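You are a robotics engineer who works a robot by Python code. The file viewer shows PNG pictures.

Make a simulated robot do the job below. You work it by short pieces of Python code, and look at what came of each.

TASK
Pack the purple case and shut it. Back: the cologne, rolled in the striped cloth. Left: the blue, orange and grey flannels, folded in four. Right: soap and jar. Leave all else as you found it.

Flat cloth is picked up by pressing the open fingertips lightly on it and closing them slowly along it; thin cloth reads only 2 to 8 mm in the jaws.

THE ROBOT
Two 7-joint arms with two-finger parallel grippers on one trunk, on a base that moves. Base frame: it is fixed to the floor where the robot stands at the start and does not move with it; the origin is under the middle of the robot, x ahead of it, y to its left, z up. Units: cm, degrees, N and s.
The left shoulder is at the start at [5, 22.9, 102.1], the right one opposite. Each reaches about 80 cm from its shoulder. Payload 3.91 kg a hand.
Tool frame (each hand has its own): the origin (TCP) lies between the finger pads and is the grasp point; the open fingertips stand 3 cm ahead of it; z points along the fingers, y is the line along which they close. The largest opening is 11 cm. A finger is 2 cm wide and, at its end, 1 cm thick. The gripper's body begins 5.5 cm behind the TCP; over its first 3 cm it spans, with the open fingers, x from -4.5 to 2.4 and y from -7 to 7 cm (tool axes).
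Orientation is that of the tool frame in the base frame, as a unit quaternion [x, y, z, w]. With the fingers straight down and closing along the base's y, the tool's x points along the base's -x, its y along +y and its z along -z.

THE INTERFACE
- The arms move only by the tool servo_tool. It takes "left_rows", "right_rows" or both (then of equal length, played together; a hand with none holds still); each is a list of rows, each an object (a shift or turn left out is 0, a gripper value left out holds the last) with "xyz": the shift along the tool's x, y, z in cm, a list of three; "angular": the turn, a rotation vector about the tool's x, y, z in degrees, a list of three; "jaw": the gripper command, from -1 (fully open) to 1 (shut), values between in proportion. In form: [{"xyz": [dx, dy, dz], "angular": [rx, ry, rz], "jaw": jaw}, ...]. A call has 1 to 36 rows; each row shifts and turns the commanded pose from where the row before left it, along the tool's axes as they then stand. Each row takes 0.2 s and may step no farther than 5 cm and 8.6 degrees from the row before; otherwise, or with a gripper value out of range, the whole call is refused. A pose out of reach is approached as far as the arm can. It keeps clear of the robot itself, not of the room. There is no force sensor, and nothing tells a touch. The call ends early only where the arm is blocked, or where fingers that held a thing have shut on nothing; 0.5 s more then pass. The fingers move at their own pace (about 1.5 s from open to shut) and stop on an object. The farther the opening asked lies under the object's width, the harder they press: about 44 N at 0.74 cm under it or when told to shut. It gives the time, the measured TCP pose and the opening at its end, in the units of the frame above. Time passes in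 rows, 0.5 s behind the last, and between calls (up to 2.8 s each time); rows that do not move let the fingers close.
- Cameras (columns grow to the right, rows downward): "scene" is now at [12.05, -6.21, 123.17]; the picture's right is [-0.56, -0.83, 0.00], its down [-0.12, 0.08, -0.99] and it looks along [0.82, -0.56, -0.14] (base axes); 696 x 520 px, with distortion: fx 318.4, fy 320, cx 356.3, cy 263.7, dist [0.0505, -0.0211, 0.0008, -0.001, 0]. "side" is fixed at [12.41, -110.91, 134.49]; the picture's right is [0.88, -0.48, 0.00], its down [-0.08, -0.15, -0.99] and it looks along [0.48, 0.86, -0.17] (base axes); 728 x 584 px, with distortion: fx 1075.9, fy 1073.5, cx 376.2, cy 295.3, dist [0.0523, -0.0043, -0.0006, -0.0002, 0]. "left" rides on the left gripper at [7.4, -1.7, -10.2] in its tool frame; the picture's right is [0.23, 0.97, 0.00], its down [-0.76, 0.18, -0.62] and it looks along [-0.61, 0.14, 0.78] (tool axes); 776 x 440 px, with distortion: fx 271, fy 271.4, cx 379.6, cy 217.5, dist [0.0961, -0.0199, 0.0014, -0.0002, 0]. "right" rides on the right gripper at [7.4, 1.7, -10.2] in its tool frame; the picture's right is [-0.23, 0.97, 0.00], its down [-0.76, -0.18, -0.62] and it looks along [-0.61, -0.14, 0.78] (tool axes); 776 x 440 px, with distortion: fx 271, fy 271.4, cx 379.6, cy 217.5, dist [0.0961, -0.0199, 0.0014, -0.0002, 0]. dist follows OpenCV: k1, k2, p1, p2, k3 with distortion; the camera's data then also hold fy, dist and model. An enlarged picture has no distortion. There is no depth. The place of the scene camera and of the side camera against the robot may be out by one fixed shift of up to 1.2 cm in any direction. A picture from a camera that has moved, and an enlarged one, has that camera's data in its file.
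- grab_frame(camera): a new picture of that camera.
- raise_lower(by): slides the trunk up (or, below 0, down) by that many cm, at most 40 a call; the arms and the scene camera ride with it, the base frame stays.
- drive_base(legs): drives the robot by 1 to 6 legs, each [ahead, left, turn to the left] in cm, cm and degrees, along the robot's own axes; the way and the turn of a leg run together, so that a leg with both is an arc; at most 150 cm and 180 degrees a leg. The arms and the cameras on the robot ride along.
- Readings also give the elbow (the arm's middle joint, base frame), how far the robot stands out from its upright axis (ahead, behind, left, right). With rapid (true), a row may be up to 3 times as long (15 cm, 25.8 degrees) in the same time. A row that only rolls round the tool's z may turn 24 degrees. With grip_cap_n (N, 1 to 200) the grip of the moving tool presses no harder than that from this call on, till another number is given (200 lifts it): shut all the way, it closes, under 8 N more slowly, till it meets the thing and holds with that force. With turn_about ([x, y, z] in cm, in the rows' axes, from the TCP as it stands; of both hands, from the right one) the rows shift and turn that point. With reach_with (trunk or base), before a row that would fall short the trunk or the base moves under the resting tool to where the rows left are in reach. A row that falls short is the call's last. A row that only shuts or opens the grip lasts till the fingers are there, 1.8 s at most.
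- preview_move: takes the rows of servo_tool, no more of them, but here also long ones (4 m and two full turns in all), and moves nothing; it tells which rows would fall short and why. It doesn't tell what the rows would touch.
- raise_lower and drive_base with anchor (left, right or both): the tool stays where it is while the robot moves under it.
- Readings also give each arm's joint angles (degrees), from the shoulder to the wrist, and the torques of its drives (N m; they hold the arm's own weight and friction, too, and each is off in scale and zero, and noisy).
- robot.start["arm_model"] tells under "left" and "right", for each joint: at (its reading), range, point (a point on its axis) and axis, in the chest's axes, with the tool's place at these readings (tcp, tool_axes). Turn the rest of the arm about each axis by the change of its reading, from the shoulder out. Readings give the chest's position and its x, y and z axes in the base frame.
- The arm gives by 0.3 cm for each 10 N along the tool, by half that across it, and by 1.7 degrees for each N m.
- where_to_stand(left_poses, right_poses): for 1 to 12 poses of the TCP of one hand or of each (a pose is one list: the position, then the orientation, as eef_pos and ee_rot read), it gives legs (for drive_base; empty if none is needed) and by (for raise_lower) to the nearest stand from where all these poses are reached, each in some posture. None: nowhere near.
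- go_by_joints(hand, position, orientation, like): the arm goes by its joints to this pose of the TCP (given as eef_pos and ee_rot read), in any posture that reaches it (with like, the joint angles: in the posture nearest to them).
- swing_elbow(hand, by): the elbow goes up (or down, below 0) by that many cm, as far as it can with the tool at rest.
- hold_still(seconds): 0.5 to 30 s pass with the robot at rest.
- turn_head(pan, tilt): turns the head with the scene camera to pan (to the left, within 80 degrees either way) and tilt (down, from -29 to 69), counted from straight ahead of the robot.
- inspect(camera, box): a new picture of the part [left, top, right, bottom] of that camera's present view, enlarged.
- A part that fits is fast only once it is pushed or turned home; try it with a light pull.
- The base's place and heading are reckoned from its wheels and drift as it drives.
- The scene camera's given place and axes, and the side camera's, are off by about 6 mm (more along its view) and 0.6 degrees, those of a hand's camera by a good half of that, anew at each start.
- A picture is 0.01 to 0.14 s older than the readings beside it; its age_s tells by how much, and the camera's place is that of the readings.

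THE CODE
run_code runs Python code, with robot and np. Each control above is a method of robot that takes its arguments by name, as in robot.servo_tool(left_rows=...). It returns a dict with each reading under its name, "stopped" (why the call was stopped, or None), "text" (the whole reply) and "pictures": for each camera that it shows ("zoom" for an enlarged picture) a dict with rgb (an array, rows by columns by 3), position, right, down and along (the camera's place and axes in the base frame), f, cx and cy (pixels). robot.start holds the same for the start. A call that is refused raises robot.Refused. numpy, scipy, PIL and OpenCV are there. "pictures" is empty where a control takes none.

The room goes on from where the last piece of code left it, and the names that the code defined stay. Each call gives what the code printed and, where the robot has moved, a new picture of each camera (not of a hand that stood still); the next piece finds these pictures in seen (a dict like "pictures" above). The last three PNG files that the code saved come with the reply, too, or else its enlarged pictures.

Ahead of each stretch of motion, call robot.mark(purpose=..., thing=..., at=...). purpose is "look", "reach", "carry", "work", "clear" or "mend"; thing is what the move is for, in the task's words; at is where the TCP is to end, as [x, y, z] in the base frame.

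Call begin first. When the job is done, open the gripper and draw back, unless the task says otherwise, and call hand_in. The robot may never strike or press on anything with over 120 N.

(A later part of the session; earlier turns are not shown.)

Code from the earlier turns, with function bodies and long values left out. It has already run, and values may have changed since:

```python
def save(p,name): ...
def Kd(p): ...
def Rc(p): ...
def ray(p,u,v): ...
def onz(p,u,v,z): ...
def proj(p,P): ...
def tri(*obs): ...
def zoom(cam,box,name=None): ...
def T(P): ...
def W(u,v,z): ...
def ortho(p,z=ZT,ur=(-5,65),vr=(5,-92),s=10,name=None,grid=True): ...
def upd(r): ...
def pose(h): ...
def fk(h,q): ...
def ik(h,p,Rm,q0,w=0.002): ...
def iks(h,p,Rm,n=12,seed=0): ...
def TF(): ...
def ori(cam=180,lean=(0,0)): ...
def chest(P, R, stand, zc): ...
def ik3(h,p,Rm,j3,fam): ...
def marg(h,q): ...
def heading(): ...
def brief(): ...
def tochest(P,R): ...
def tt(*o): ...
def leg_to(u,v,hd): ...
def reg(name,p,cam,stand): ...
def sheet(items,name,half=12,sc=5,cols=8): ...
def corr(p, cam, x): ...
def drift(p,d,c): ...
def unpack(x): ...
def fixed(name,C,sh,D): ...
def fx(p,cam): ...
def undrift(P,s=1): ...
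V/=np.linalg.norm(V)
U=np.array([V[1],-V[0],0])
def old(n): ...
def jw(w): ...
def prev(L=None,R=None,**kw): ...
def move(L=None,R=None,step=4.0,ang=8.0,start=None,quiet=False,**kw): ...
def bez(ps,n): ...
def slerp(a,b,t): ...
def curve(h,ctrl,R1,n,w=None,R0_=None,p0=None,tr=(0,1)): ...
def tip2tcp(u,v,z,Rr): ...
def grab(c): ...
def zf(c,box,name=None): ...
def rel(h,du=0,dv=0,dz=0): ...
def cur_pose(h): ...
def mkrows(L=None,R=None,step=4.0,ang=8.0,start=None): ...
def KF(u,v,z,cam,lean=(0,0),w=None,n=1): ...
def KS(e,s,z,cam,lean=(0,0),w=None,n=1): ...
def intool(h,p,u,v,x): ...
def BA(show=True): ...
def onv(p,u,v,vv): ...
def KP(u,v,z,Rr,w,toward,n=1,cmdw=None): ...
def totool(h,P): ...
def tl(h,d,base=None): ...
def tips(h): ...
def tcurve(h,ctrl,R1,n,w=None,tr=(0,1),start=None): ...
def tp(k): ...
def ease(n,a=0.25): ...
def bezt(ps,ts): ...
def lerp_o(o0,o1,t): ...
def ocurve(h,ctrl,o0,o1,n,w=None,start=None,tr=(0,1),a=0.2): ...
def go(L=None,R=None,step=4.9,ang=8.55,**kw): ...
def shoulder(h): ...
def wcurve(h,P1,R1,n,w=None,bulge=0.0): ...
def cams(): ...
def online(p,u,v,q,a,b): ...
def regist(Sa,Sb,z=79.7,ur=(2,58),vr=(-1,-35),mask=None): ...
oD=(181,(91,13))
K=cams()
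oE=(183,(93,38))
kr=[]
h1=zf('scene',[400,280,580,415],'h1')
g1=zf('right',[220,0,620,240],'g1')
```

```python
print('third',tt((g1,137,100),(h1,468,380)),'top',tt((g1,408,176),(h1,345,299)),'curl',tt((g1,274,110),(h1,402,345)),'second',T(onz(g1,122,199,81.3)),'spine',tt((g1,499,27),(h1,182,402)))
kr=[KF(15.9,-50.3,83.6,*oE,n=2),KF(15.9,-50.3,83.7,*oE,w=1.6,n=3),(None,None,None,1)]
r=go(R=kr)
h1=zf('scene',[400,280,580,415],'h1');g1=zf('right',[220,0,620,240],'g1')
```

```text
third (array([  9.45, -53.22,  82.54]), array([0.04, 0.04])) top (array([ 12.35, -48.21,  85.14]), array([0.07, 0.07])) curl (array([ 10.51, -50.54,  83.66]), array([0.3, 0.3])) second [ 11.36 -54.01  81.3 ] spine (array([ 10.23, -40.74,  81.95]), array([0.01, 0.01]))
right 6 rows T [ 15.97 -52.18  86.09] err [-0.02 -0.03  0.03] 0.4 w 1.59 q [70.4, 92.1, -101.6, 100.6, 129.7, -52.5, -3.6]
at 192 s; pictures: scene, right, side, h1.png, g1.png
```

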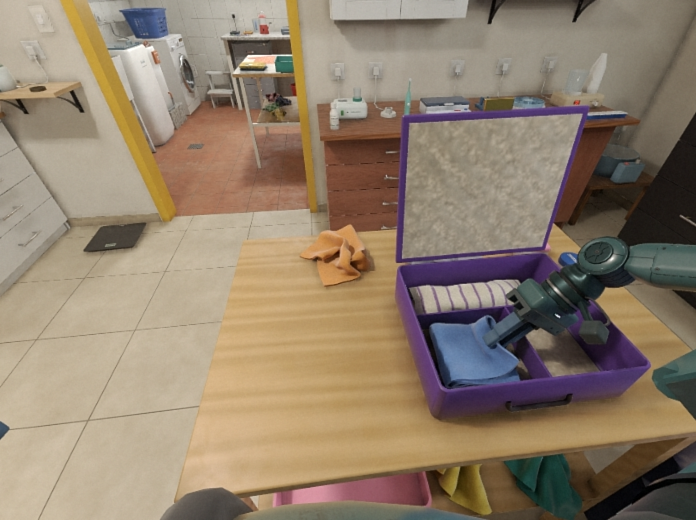

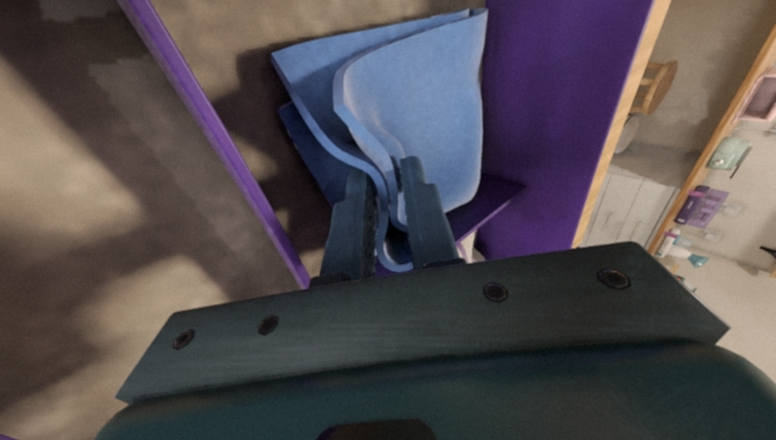

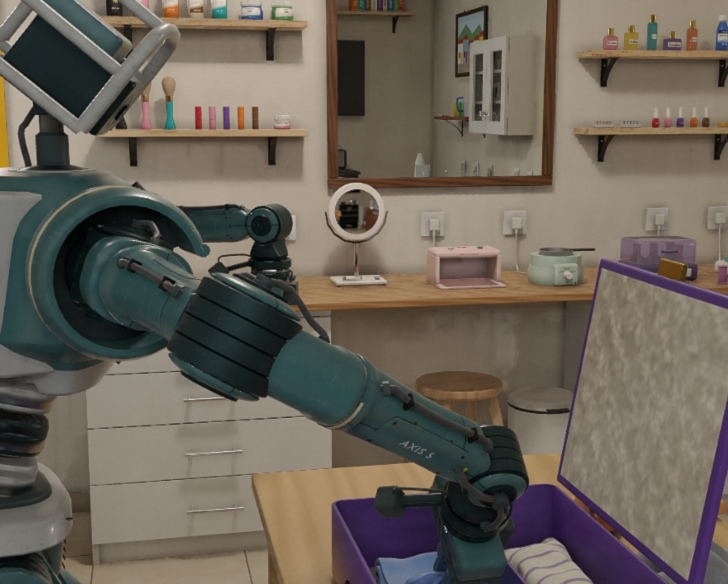

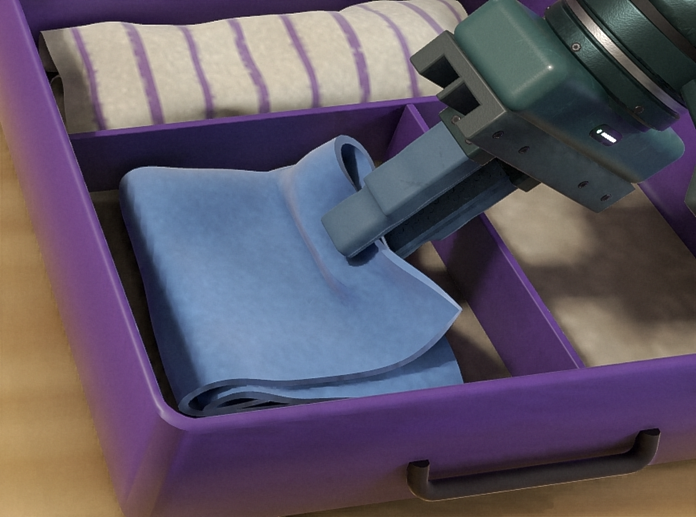

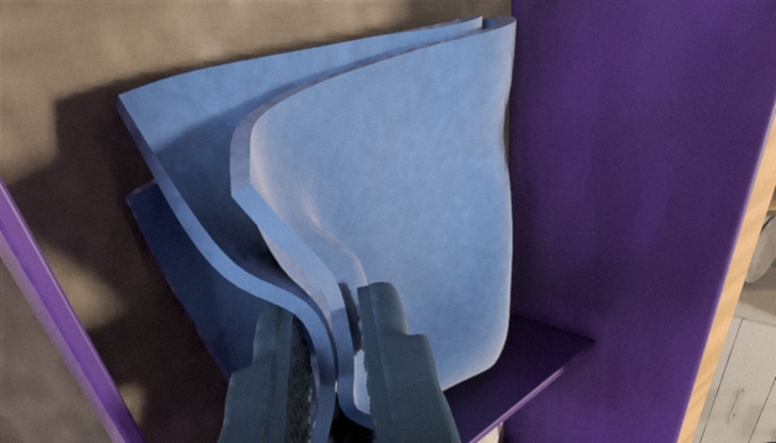

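```python
robot.mark(purpose="clear",thing="blue flannel",at=W(20,-45,100).tolist())
kr=[KF(15.9,-52.2,84.1,*oE,n=2),KF(15.9,-54.0,85.8,*oE,n=2)]
kr+=ocurve('right',[(15.9,-56,92),(18,-45,101),(26,-26,95)],oE,(186,(0,10)),12,w=3.5,start=kr[-1])
r=go(R=kr)
h1=zf('scene',[400,280,580,415],'h1');g1=zf('right',[150,100,600,330],'g1')
```

```text
right 18 rows T [ 25.48 -25.94  97.97] err [0.   0.06 0.02] 0.2 w 3.48 q [89.6, 40.1, -90.3, 99.7, 79.9, -87.1, 69.7]
at 197 s; pictures: scene, right, side, h1.png, g1.png
```

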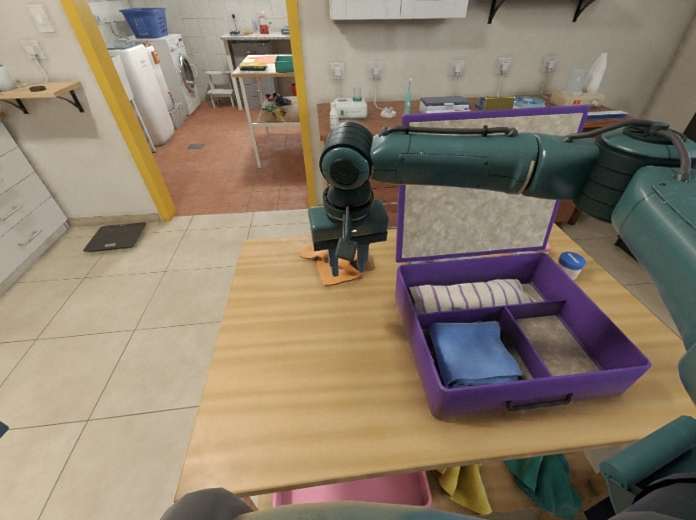

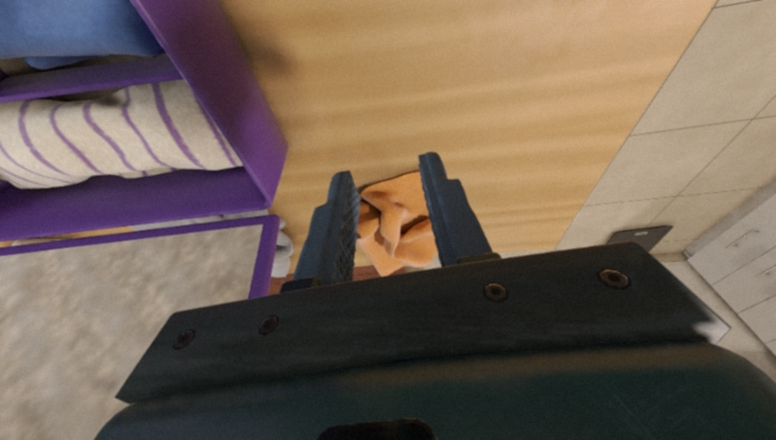

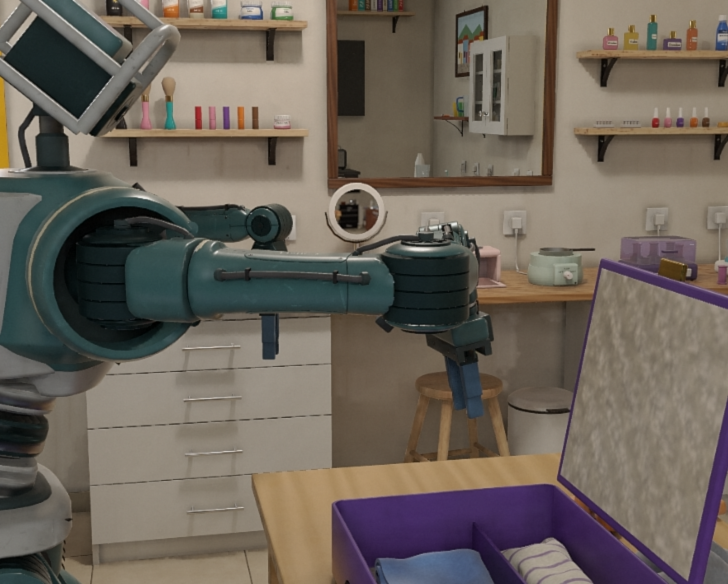

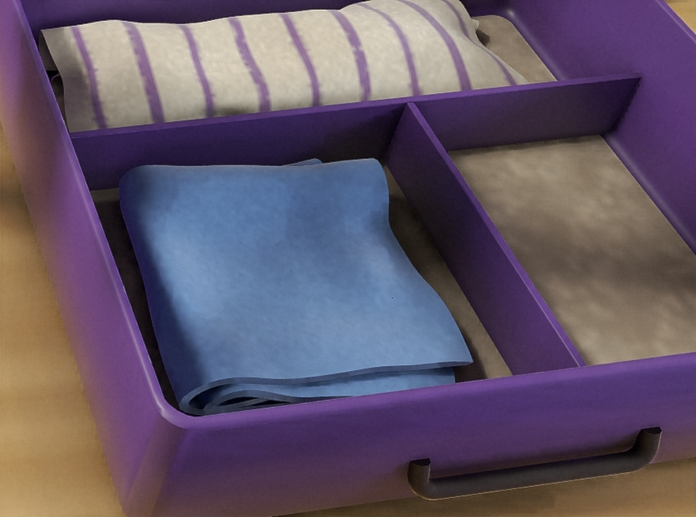

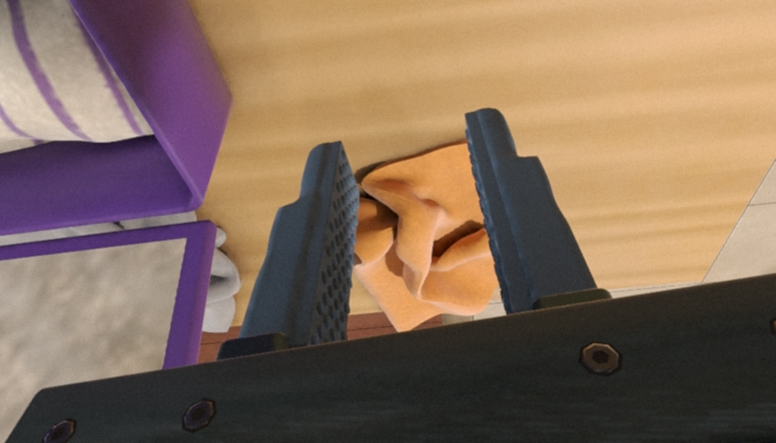

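```python
def ori2(cam,fwd=0,side=0):
    """lean fwd (toward tool -x) and side (toward the heading cam+90) in degrees"""
    c=np.radians(cam);v=fwd*np.array([-np.cos(c),-np.sin(c)])+side*np.array([-np.sin(c),np.cos(c)])
    return (cam,(float(np.degrees(np.arctan2(v[1],v[0]))),float(np.linalg.norm(v))))
oO=ori2(188,11,5);RO=ori(*oO);print(oO)
ed=np.array([np.cos(np.radians(8)),np.sin(np.radians(8))]);no=np.array([-ed[1],ed[0]])
O1=np.array([37.9,-21.4]);q0=O1+1.4*ed+1.0*no
k0=KP(*q0,82.2,RO,3.5,(0,1,0))
kr=tcurve('right',[(35,-22,90),T(tp(k0))],RO,7,w=3.5)
robot.mark(purpose="reach",thing="orange flannel",at=k0[0].tolist())
r=go(R=kr)
g1=zf('right',[230,90,560,280],'g1')
```

```text
(188, (-16.443954780416536, 12.08304597359457))
right 7 rows T [ 38.71 -21.79  85.2 ] err [-0.07 -0.02 -0.09] 0.2 w 3.48 q [78.3, 14.5, -94.6, 46.1, 75.4, -71.7, 43.2]
at 199 s; pictures: scene, right, side, g1.png
```

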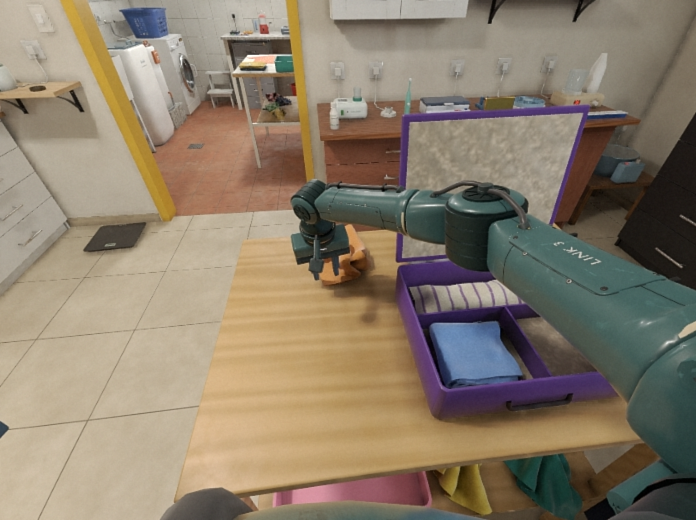

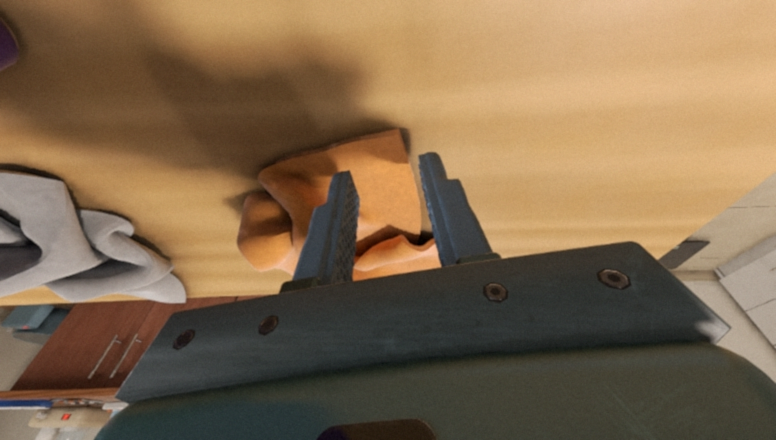

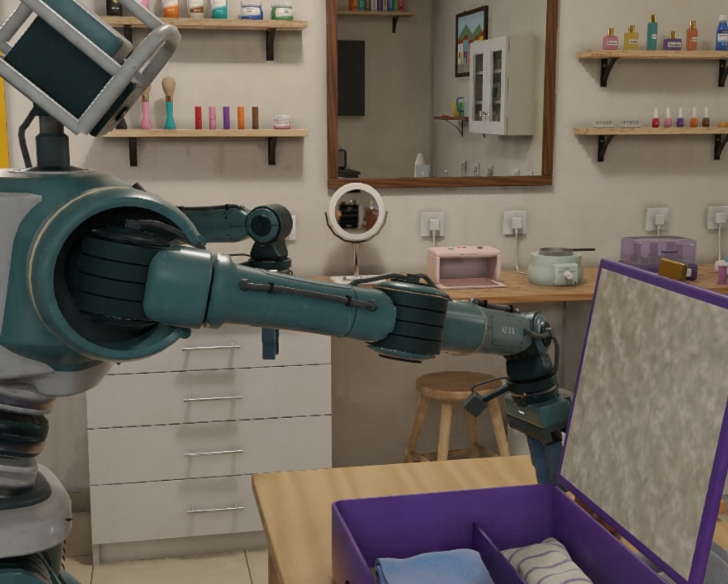

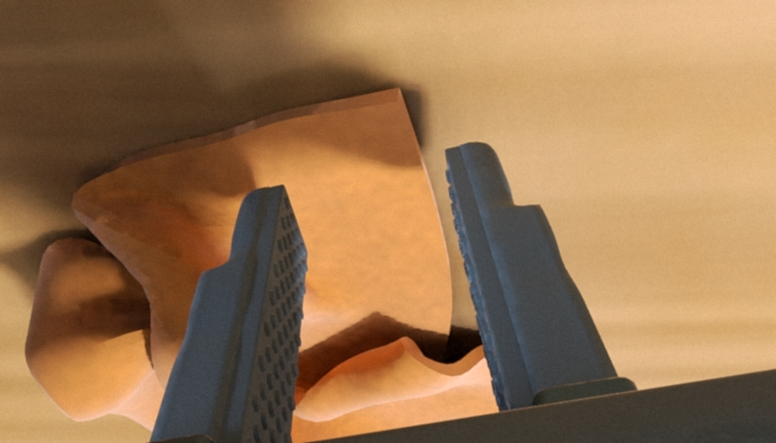

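```python
GR1=zf('right',[0,140,220,320],'GR1')
c=T(onz(g1,402,100,80.3));print(c,T(onz(g1,440,235,80.1)),T(onz(g1,250,133,80.2)))
O1=c[:2];q0=O1+1.25*ed+1.0*no
kr=[KP(*q0,80.8,RO,3.5,(0,1,0),n=2),KP(*q0,79.85,RO,3.5,(0,1,0),n=2),KP(*(q0-3.2*no),79.9,RO,0.0,(0,1,0),n=8),(None,None,0,2)]
r=go(R=kr,grip_cap_n=35)
g1=zf('right',[230,90,560,280],'g1')
```

```text
[ 37.84 -21.45  80.3 ] [ 42.48 -20.56  80.1 ] [ 38.58 -25.21  80.2 ]
right 14 rows T [ 38.74 -23.12  83.14] err [-0.04  0.16  0.31] 0.5 w 0.26 q [76.0, 16.1, -94.3, 46.4, 74.1, -69.3, 42.4]
at 202 s; pictures: scene, right, side, GR1.png, g1.png
```

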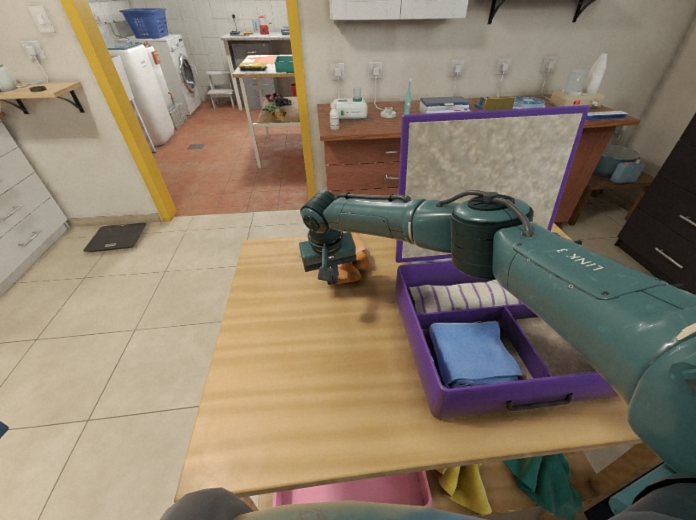

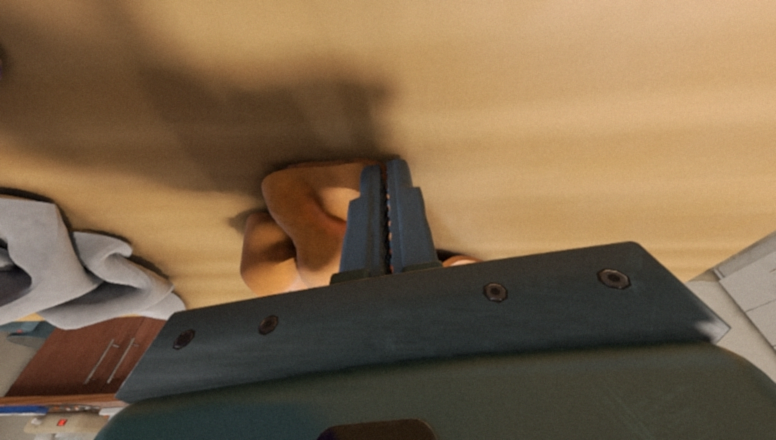

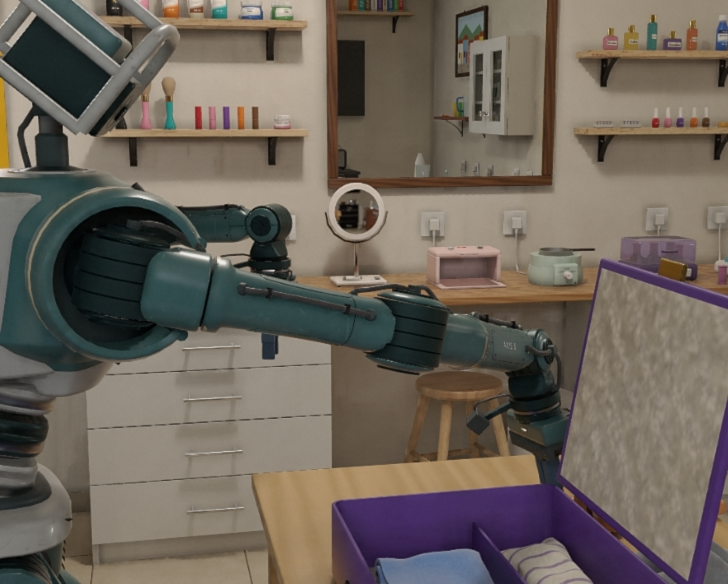

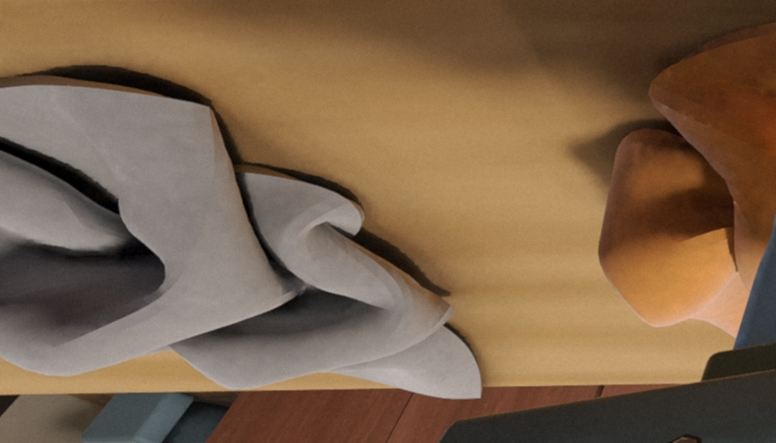

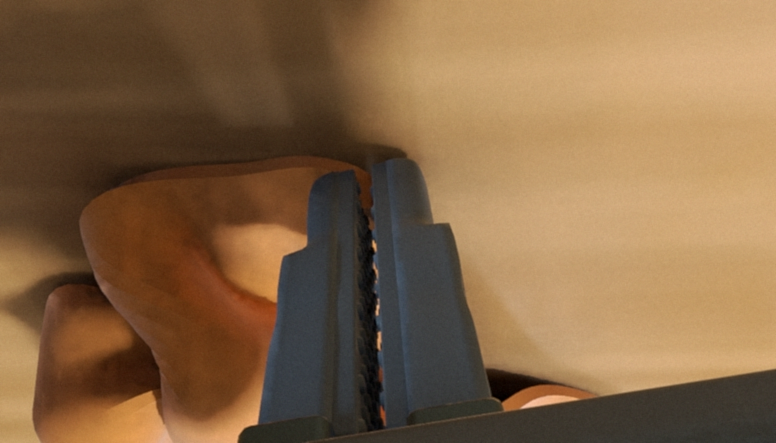

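```python
GR2=zf('right',[0,160,220,340],'GR2')
oO2=(190,(5,15))
kr=ocurve('right',[(36,-21,83),(22,-17,83),(7,-15.5,82.5)],oO,oO2,14)
robot.mark(purpose="work",thing="orange flannel",at=kr[-1][0].tolist())
r=go(R=kr)
h1=zf('scene',[210,230,410,380],'h1')
```

```text
right 14 rows T [  6.21 -15.58  85.46] err [-0.02 -0.02  0.06] 0.1 w 0.23 q [73.9, 18.2, -101.9, 117.2, 54.6, -88.4, 108.7]
at 205 s; pictures: scene, right, side, GR2.png, h1.png
```

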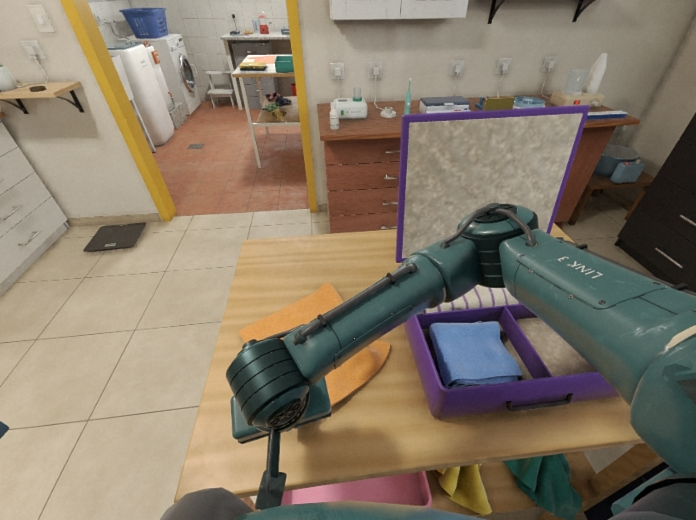

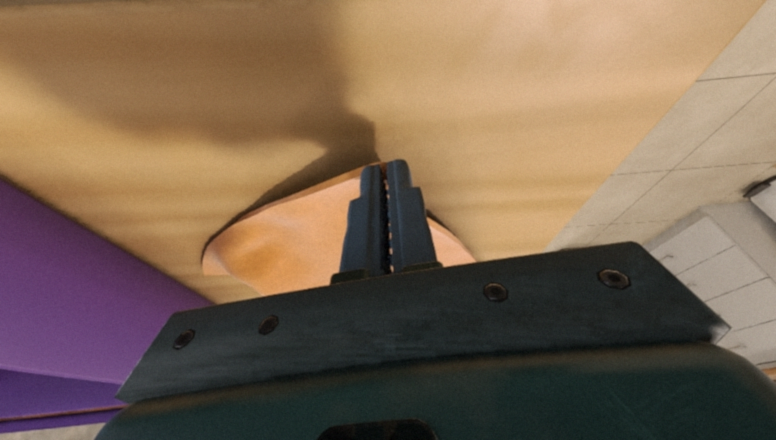

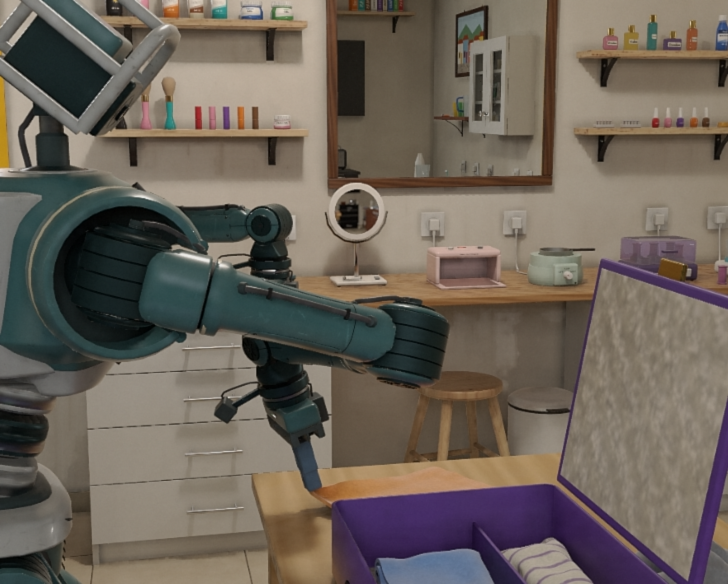

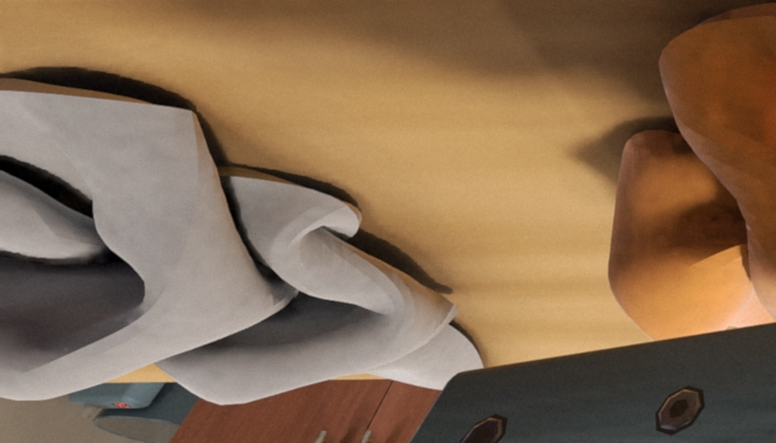

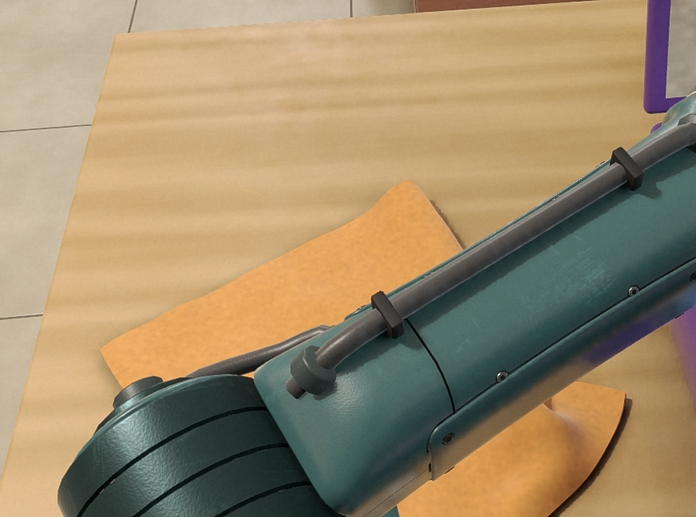

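```python
K=cams()
print([T(onz(h1,u,v,80.1)) for u,v in [(100,348),(122,385),(250,280),(408,181),(627,392)]])
ortho(K['scene'],z=80.1,ur=(0,48),vr=(4,-40),s=14,name='o1');g0=zf('left',[0,120,300,330],'g0');h2=zf('side',[290,430,520,520],'h2')
```

```text
[array([27.14, -3.76, 80.1 ]), array([24.34, -5.41, 80.1 ]), array([ 31.39, -12.11,  80.1 ]), array([ 39.08, -22.2 ,  80.1 ]), array([ 20.57, -33.57,  80.1 ])]
at 205 s; pictures: o1.png, g0.png, h2.png
```

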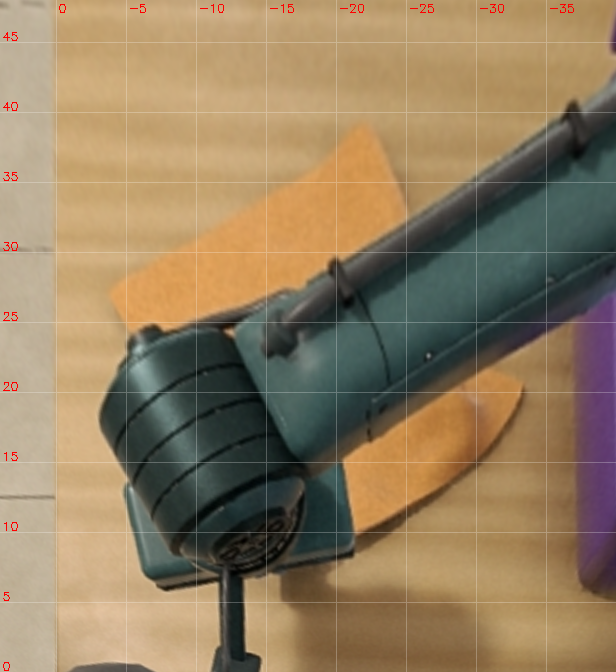

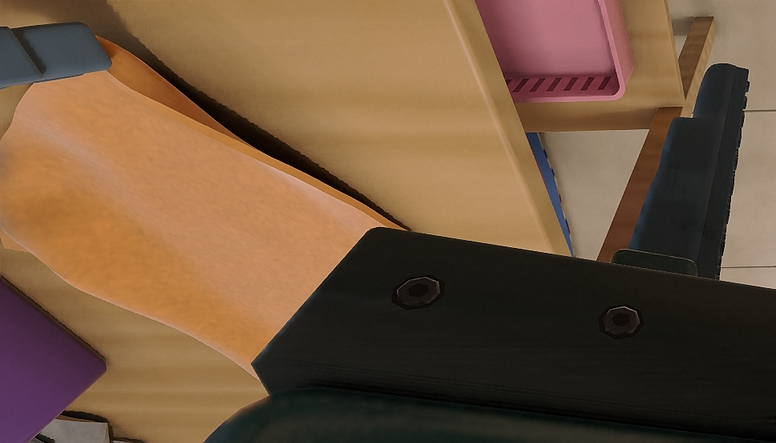

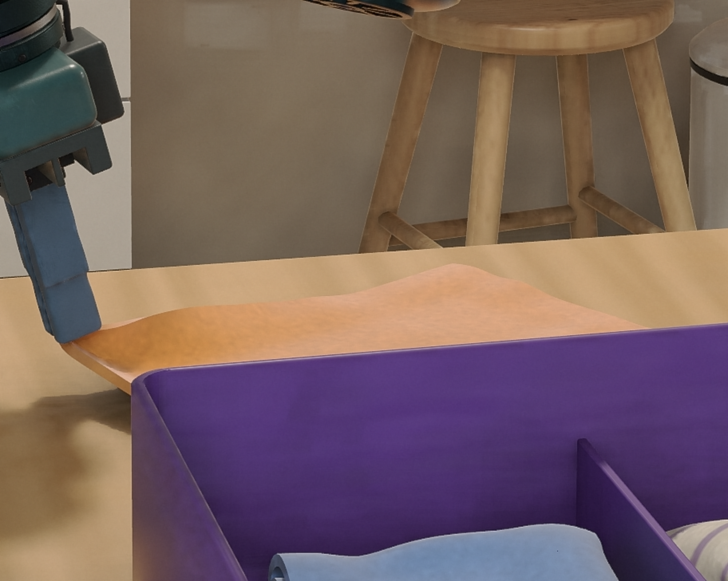

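```python
oQ=ori2(29,0,-5);RQ=ori(*oQ)
ed=np.array([np.cos(np.radians(209)),np.sin(np.radians(209))]);no=np.array([np.cos(np.radians(119)),np.sin(np.radians(119))])
O2=np.array([27.0,-3.8]);q0=O2+1.25*ed+1.0*no
k0=KP(*q0,82.5,RQ,3.5,(*no,0))
kl=ocurve('left',[(18,8,96),(25,-3,92),T(tp(k0))],(165.5,(0,0)),oQ,20,w=3.5,a=0.1)
robot.mark(purpose="reach",thing="orange flannel",at=k0[0].tolist())
r=go(L=kl)
g0=zf('left',[230,70,560,260],'g0')
```

```text
left 20 rows T [26.15 -4.78 85.63] err [ 0.01  0.05 -0.01] 0.3 w 3.46 q [74.0, 8.1, -85.6, 56.2, 78.1, -78.6, -118.9]
at 209 s; pictures: scene, left, side, g0.png
```

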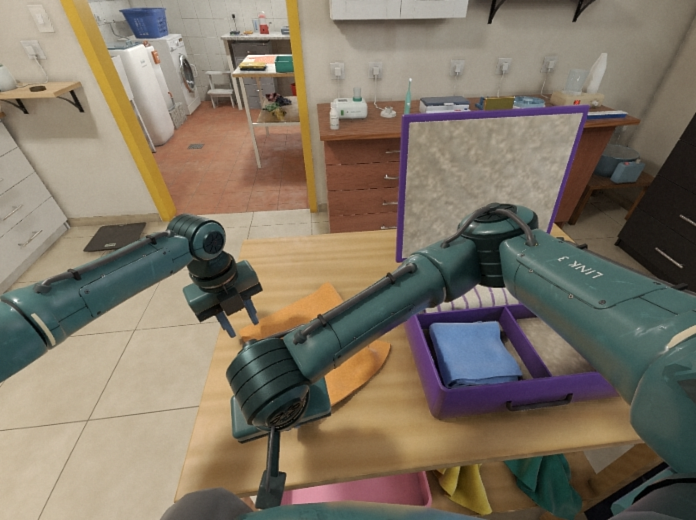

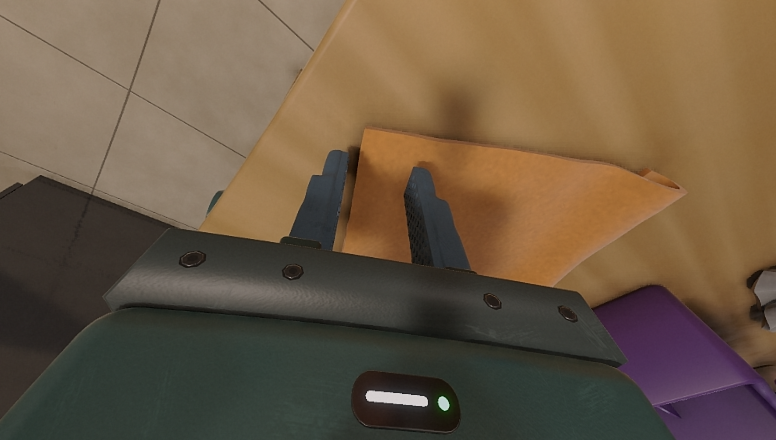

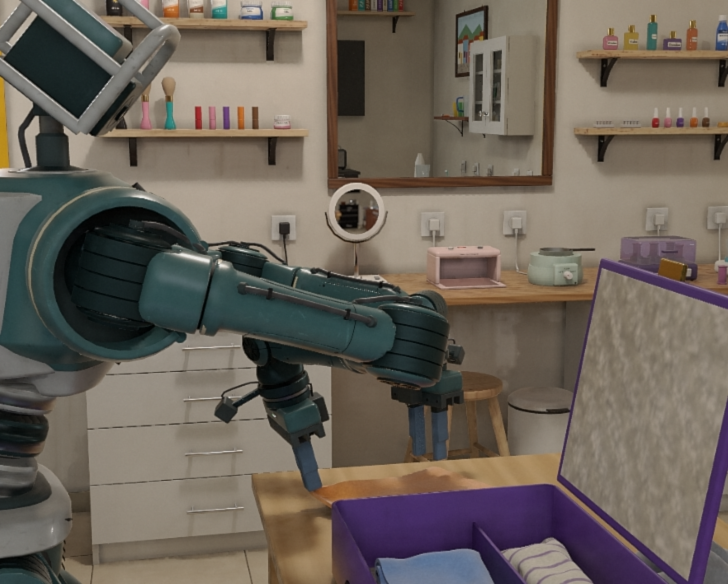

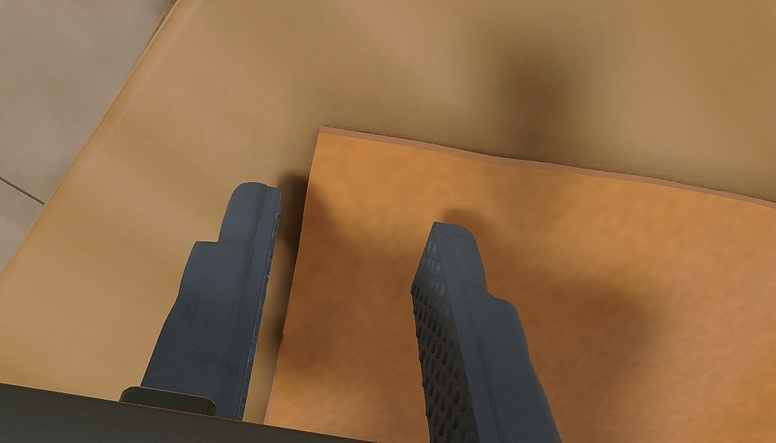

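```python
c=T(onz(g0,320,133,80.4));c2=T(onz(g0,288,320,80.4));print(c,c2,np.degrees(np.arctan2(*(c2-c)[[1,0]])))
O2=c[:2];q0=O2+1.15*ed+1.0*no
kl=[KP(*q0,81.0,RQ,3.5,(*no,0),n=2),KP(*q0,79.85,RQ,3.5,(*no,0),n=2),KP(*(q0-3.2*no),79.95,RQ,0.0,(*no,0),n=8),(None,None,0,2)]
r=go(L=kl,grip_cap_n=35)
g0=zf('left',[230,70,560,260],'g0');print(np.linalg.norm(tips('left')-tips('right')))
```

```text
[27.31 -3.52 80.4 ] [22.28 -6.47 80.4 ] -149.56581687855288
left 14 rows T [27.25 -5.74 83.32] err [0.01 0.03 0.38] 0.4 w 0.31 q [71.9, 3.6, -85.4, 48.2, 76.9, -75.9, -121.7]
22.618740401247546
at 212 s; pictures: scene, left, side, g0.png
```

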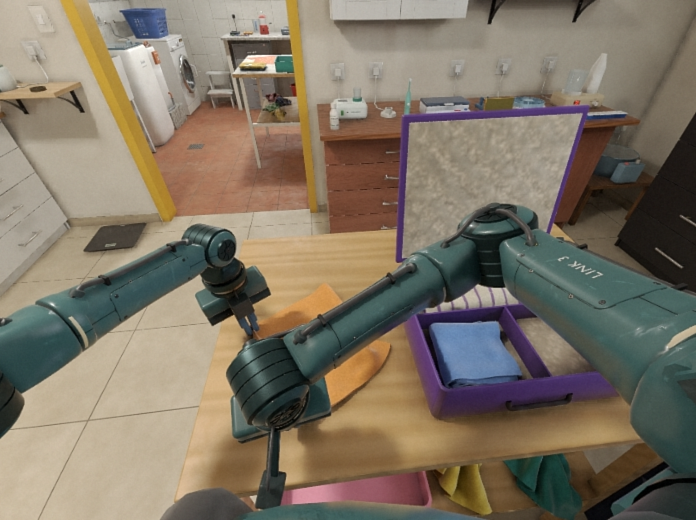

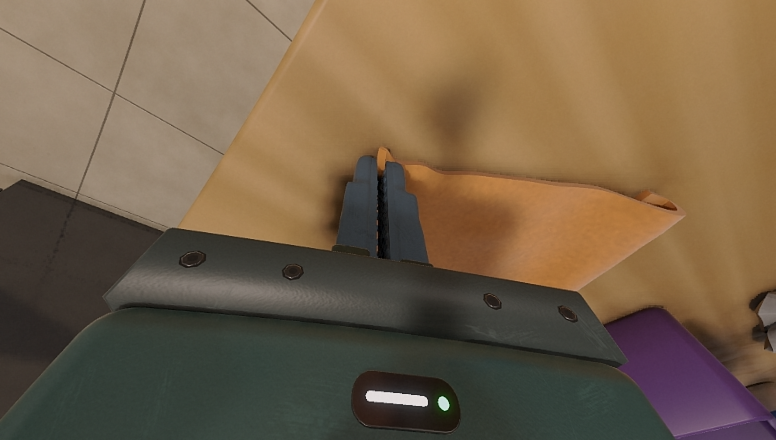

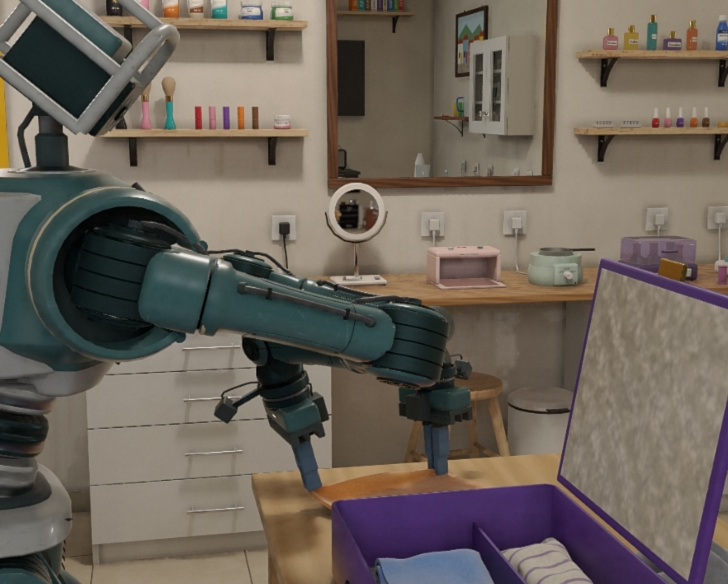

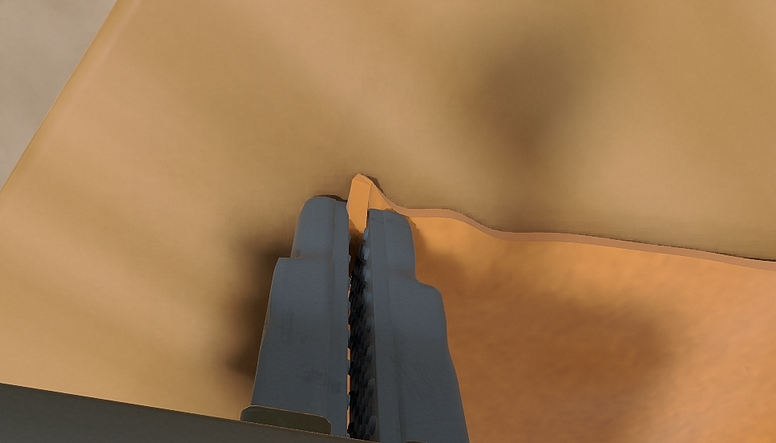

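```python
def pair(ctrl,a0,a1,d0,d1,oL0,oL1,oR0,oR1,n,dz0=0,dz1=0,tr=(0,1)):
    c0=(tips('left')+tips('right'))/2;ts=ease(n,0.2);kl=[];kr=[]
    for t,c in zip(ts,bezt([c0]+[W(*x) for x in ctrl],ts)):
        s=np.clip((t-tr[0])/(tr[1]-tr[0]),0,1);a_=np.radians(a0+(a1-a0)*s);hv=(U*np.cos(a_)+V*np.sin(a_))*(d0+(d1-d0)*t)/2+np.array([0,0,(dz0+(dz1-dz0)*t)/2])
        for k,sg,o0,o1 in((kl,1,oL0,oL1),(kr,-1,oR0,oR1)):
            Q=lerp_o(o0,o1,s);k.append((c+sg*hv-Q.apply([0,0,3.0]),Q,None))
    return kl,kr
dd=T(tips('left'))-T(tips('right'));a0=np.degrees(np.arctan2(dd[1],dd[0]));print(dd,a0)
oLh=(90,(0,8));oRh=(270,(0,8))
kl,kr=pair([(18,-12,94),(14,-16,107),(7,-16.5,106)],a0,90,np.hypot(*dd[:2]),22.3,oQ,oLh,oO2,oRh,18,dz0=dd[2],tr=(0.1,1))
robot.mark(purpose="work",thing="orange flannel",at=kl[-1][0].tolist())
r=go(L=kl,R=kr)
h1=zf('scene',[110,240,430,480],'h1');h2=zf('side',[200,285,460,500],'h2')
```

```text
[20.37  9.5  -2.55] 25.008785072567484
left 18 rows T [  6.53  -5.4  108.96] err [-0.05 -0.05 -0.01] 0.3 w 0.29 q [96.5, 31.1, -75.9, 118.0, 95.5, -100.5, -18.1]
right 18 rows T [  6.61 -27.55 108.97] err [ 0.03  0.1  -0.  ] 0.4 w 0.23 q [100.3, 42.9, -75.9, 133.0, 102.7, -102.6, 17.1]
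at 218 s; pictures: scene, right, left, side, h1.png, h2.png
```

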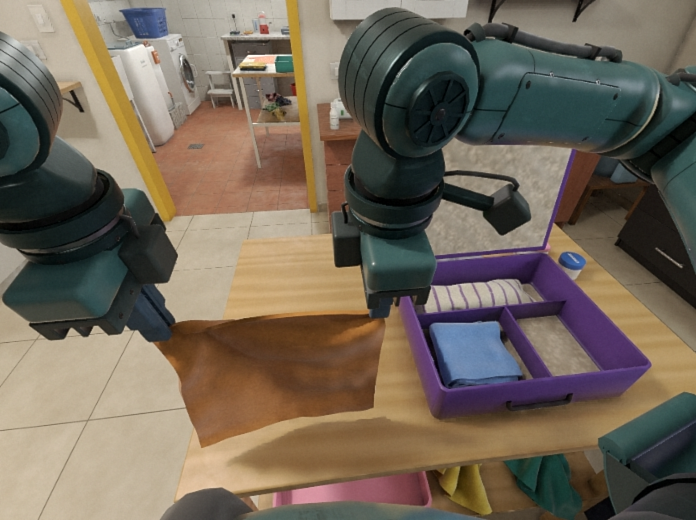

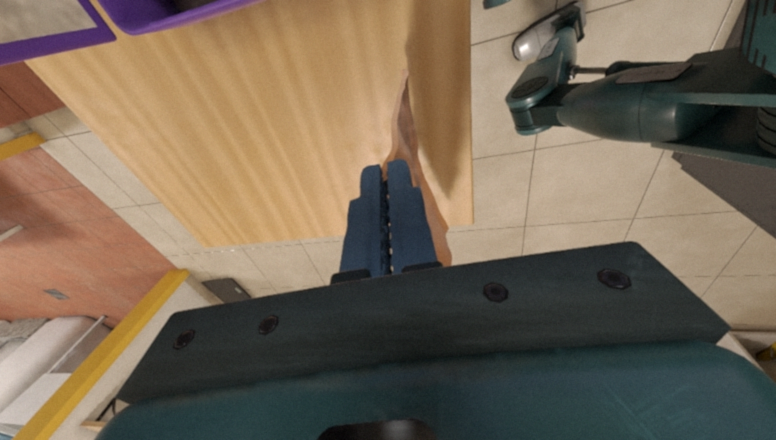

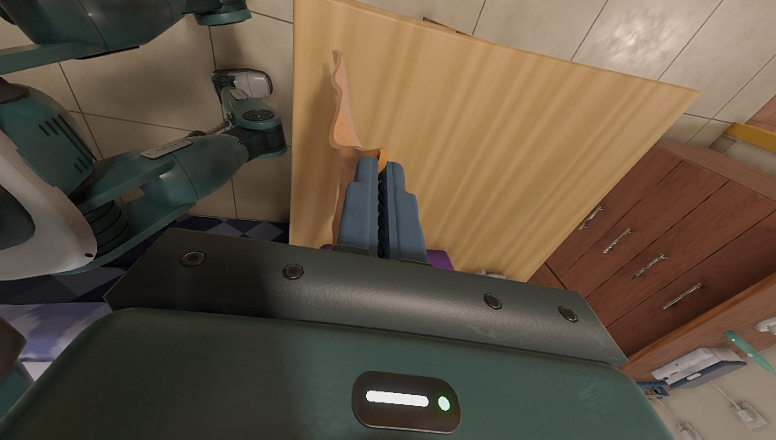

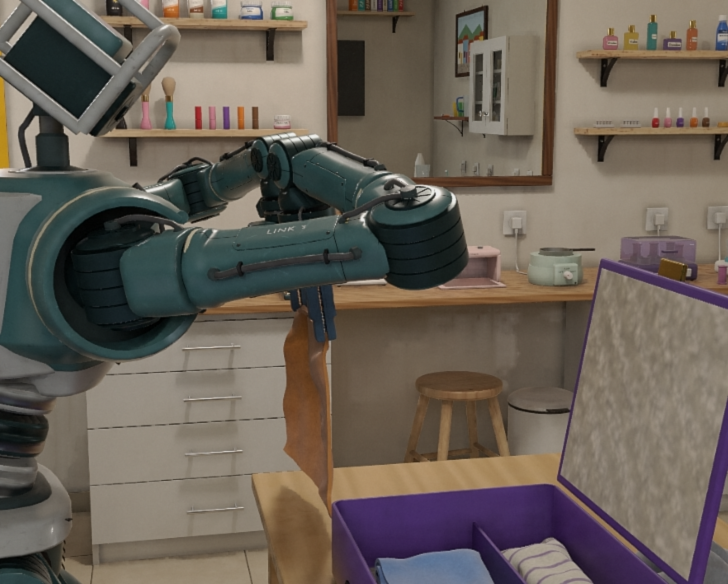

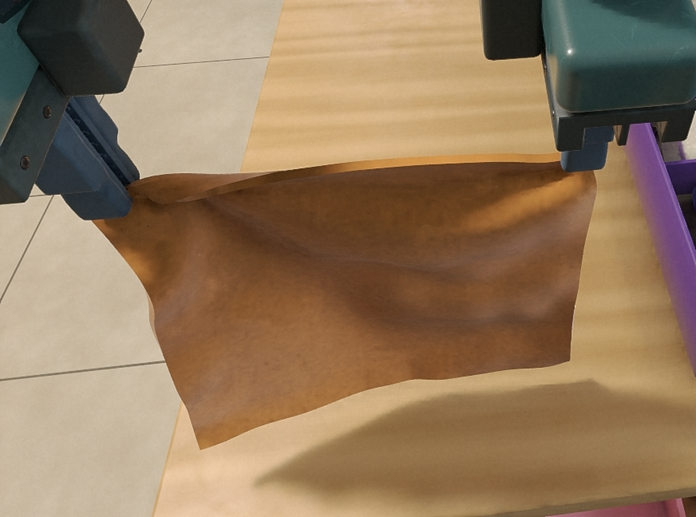

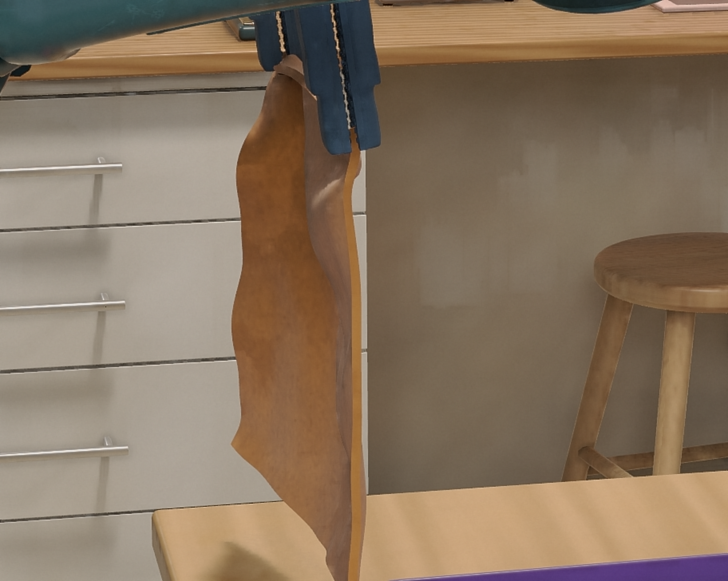

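```python
oLd=(90,(0,3));oRd=(270,(0,3))
path=[(8,24.6),(10,22.5),(13,20.2),(16.2,17.6),(19.3,14.9),(22.2,12.2),(24.7,9.7),(26.4,7.9)]
kl=[];kr=[]
for i,(u,h) in enumerate(path):
    t=min(1,(i+1)/5);RL_=lerp_o(oLh,oLd,t);RR_=lerp_o(oRh,oRd,t)
    kl.append((tip2tcp(u,-5.35,80+h,RL_),RL_,None,2));kr.append((tip2tcp(u,-27.65,80+h,RR_),RR_,None,2))
robot.mark(purpose="work",thing="orange flannel",at=kl[-1][0].tolist())
r=go(L=kl,R=kr)
K=cams();ortho(K['scene'],z=80.1,ur=(0,38),vr=(4,-38),s=16,name='o1');h2=zf('side',[290,380,500,520],'h2')
```

```text
left 16 rows T [26.2  -5.29 90.91] err [-0.05  0.06  0.01] 0.5 w 0.29 q [80.7, 8.1, -88.1, 60.9, 79.6, -83.3, -52.5]
right 16 rows T [ 26.18 -27.61  90.88] err [-0.06  0.04 -0.02] 0.2 w 0.23 q [79.7, 40.3, -88.7, 92.5, 79.0, -83.8, -21.7]
at 222 s; pictures: scene, right, left, side, o1.png, h2.png
```

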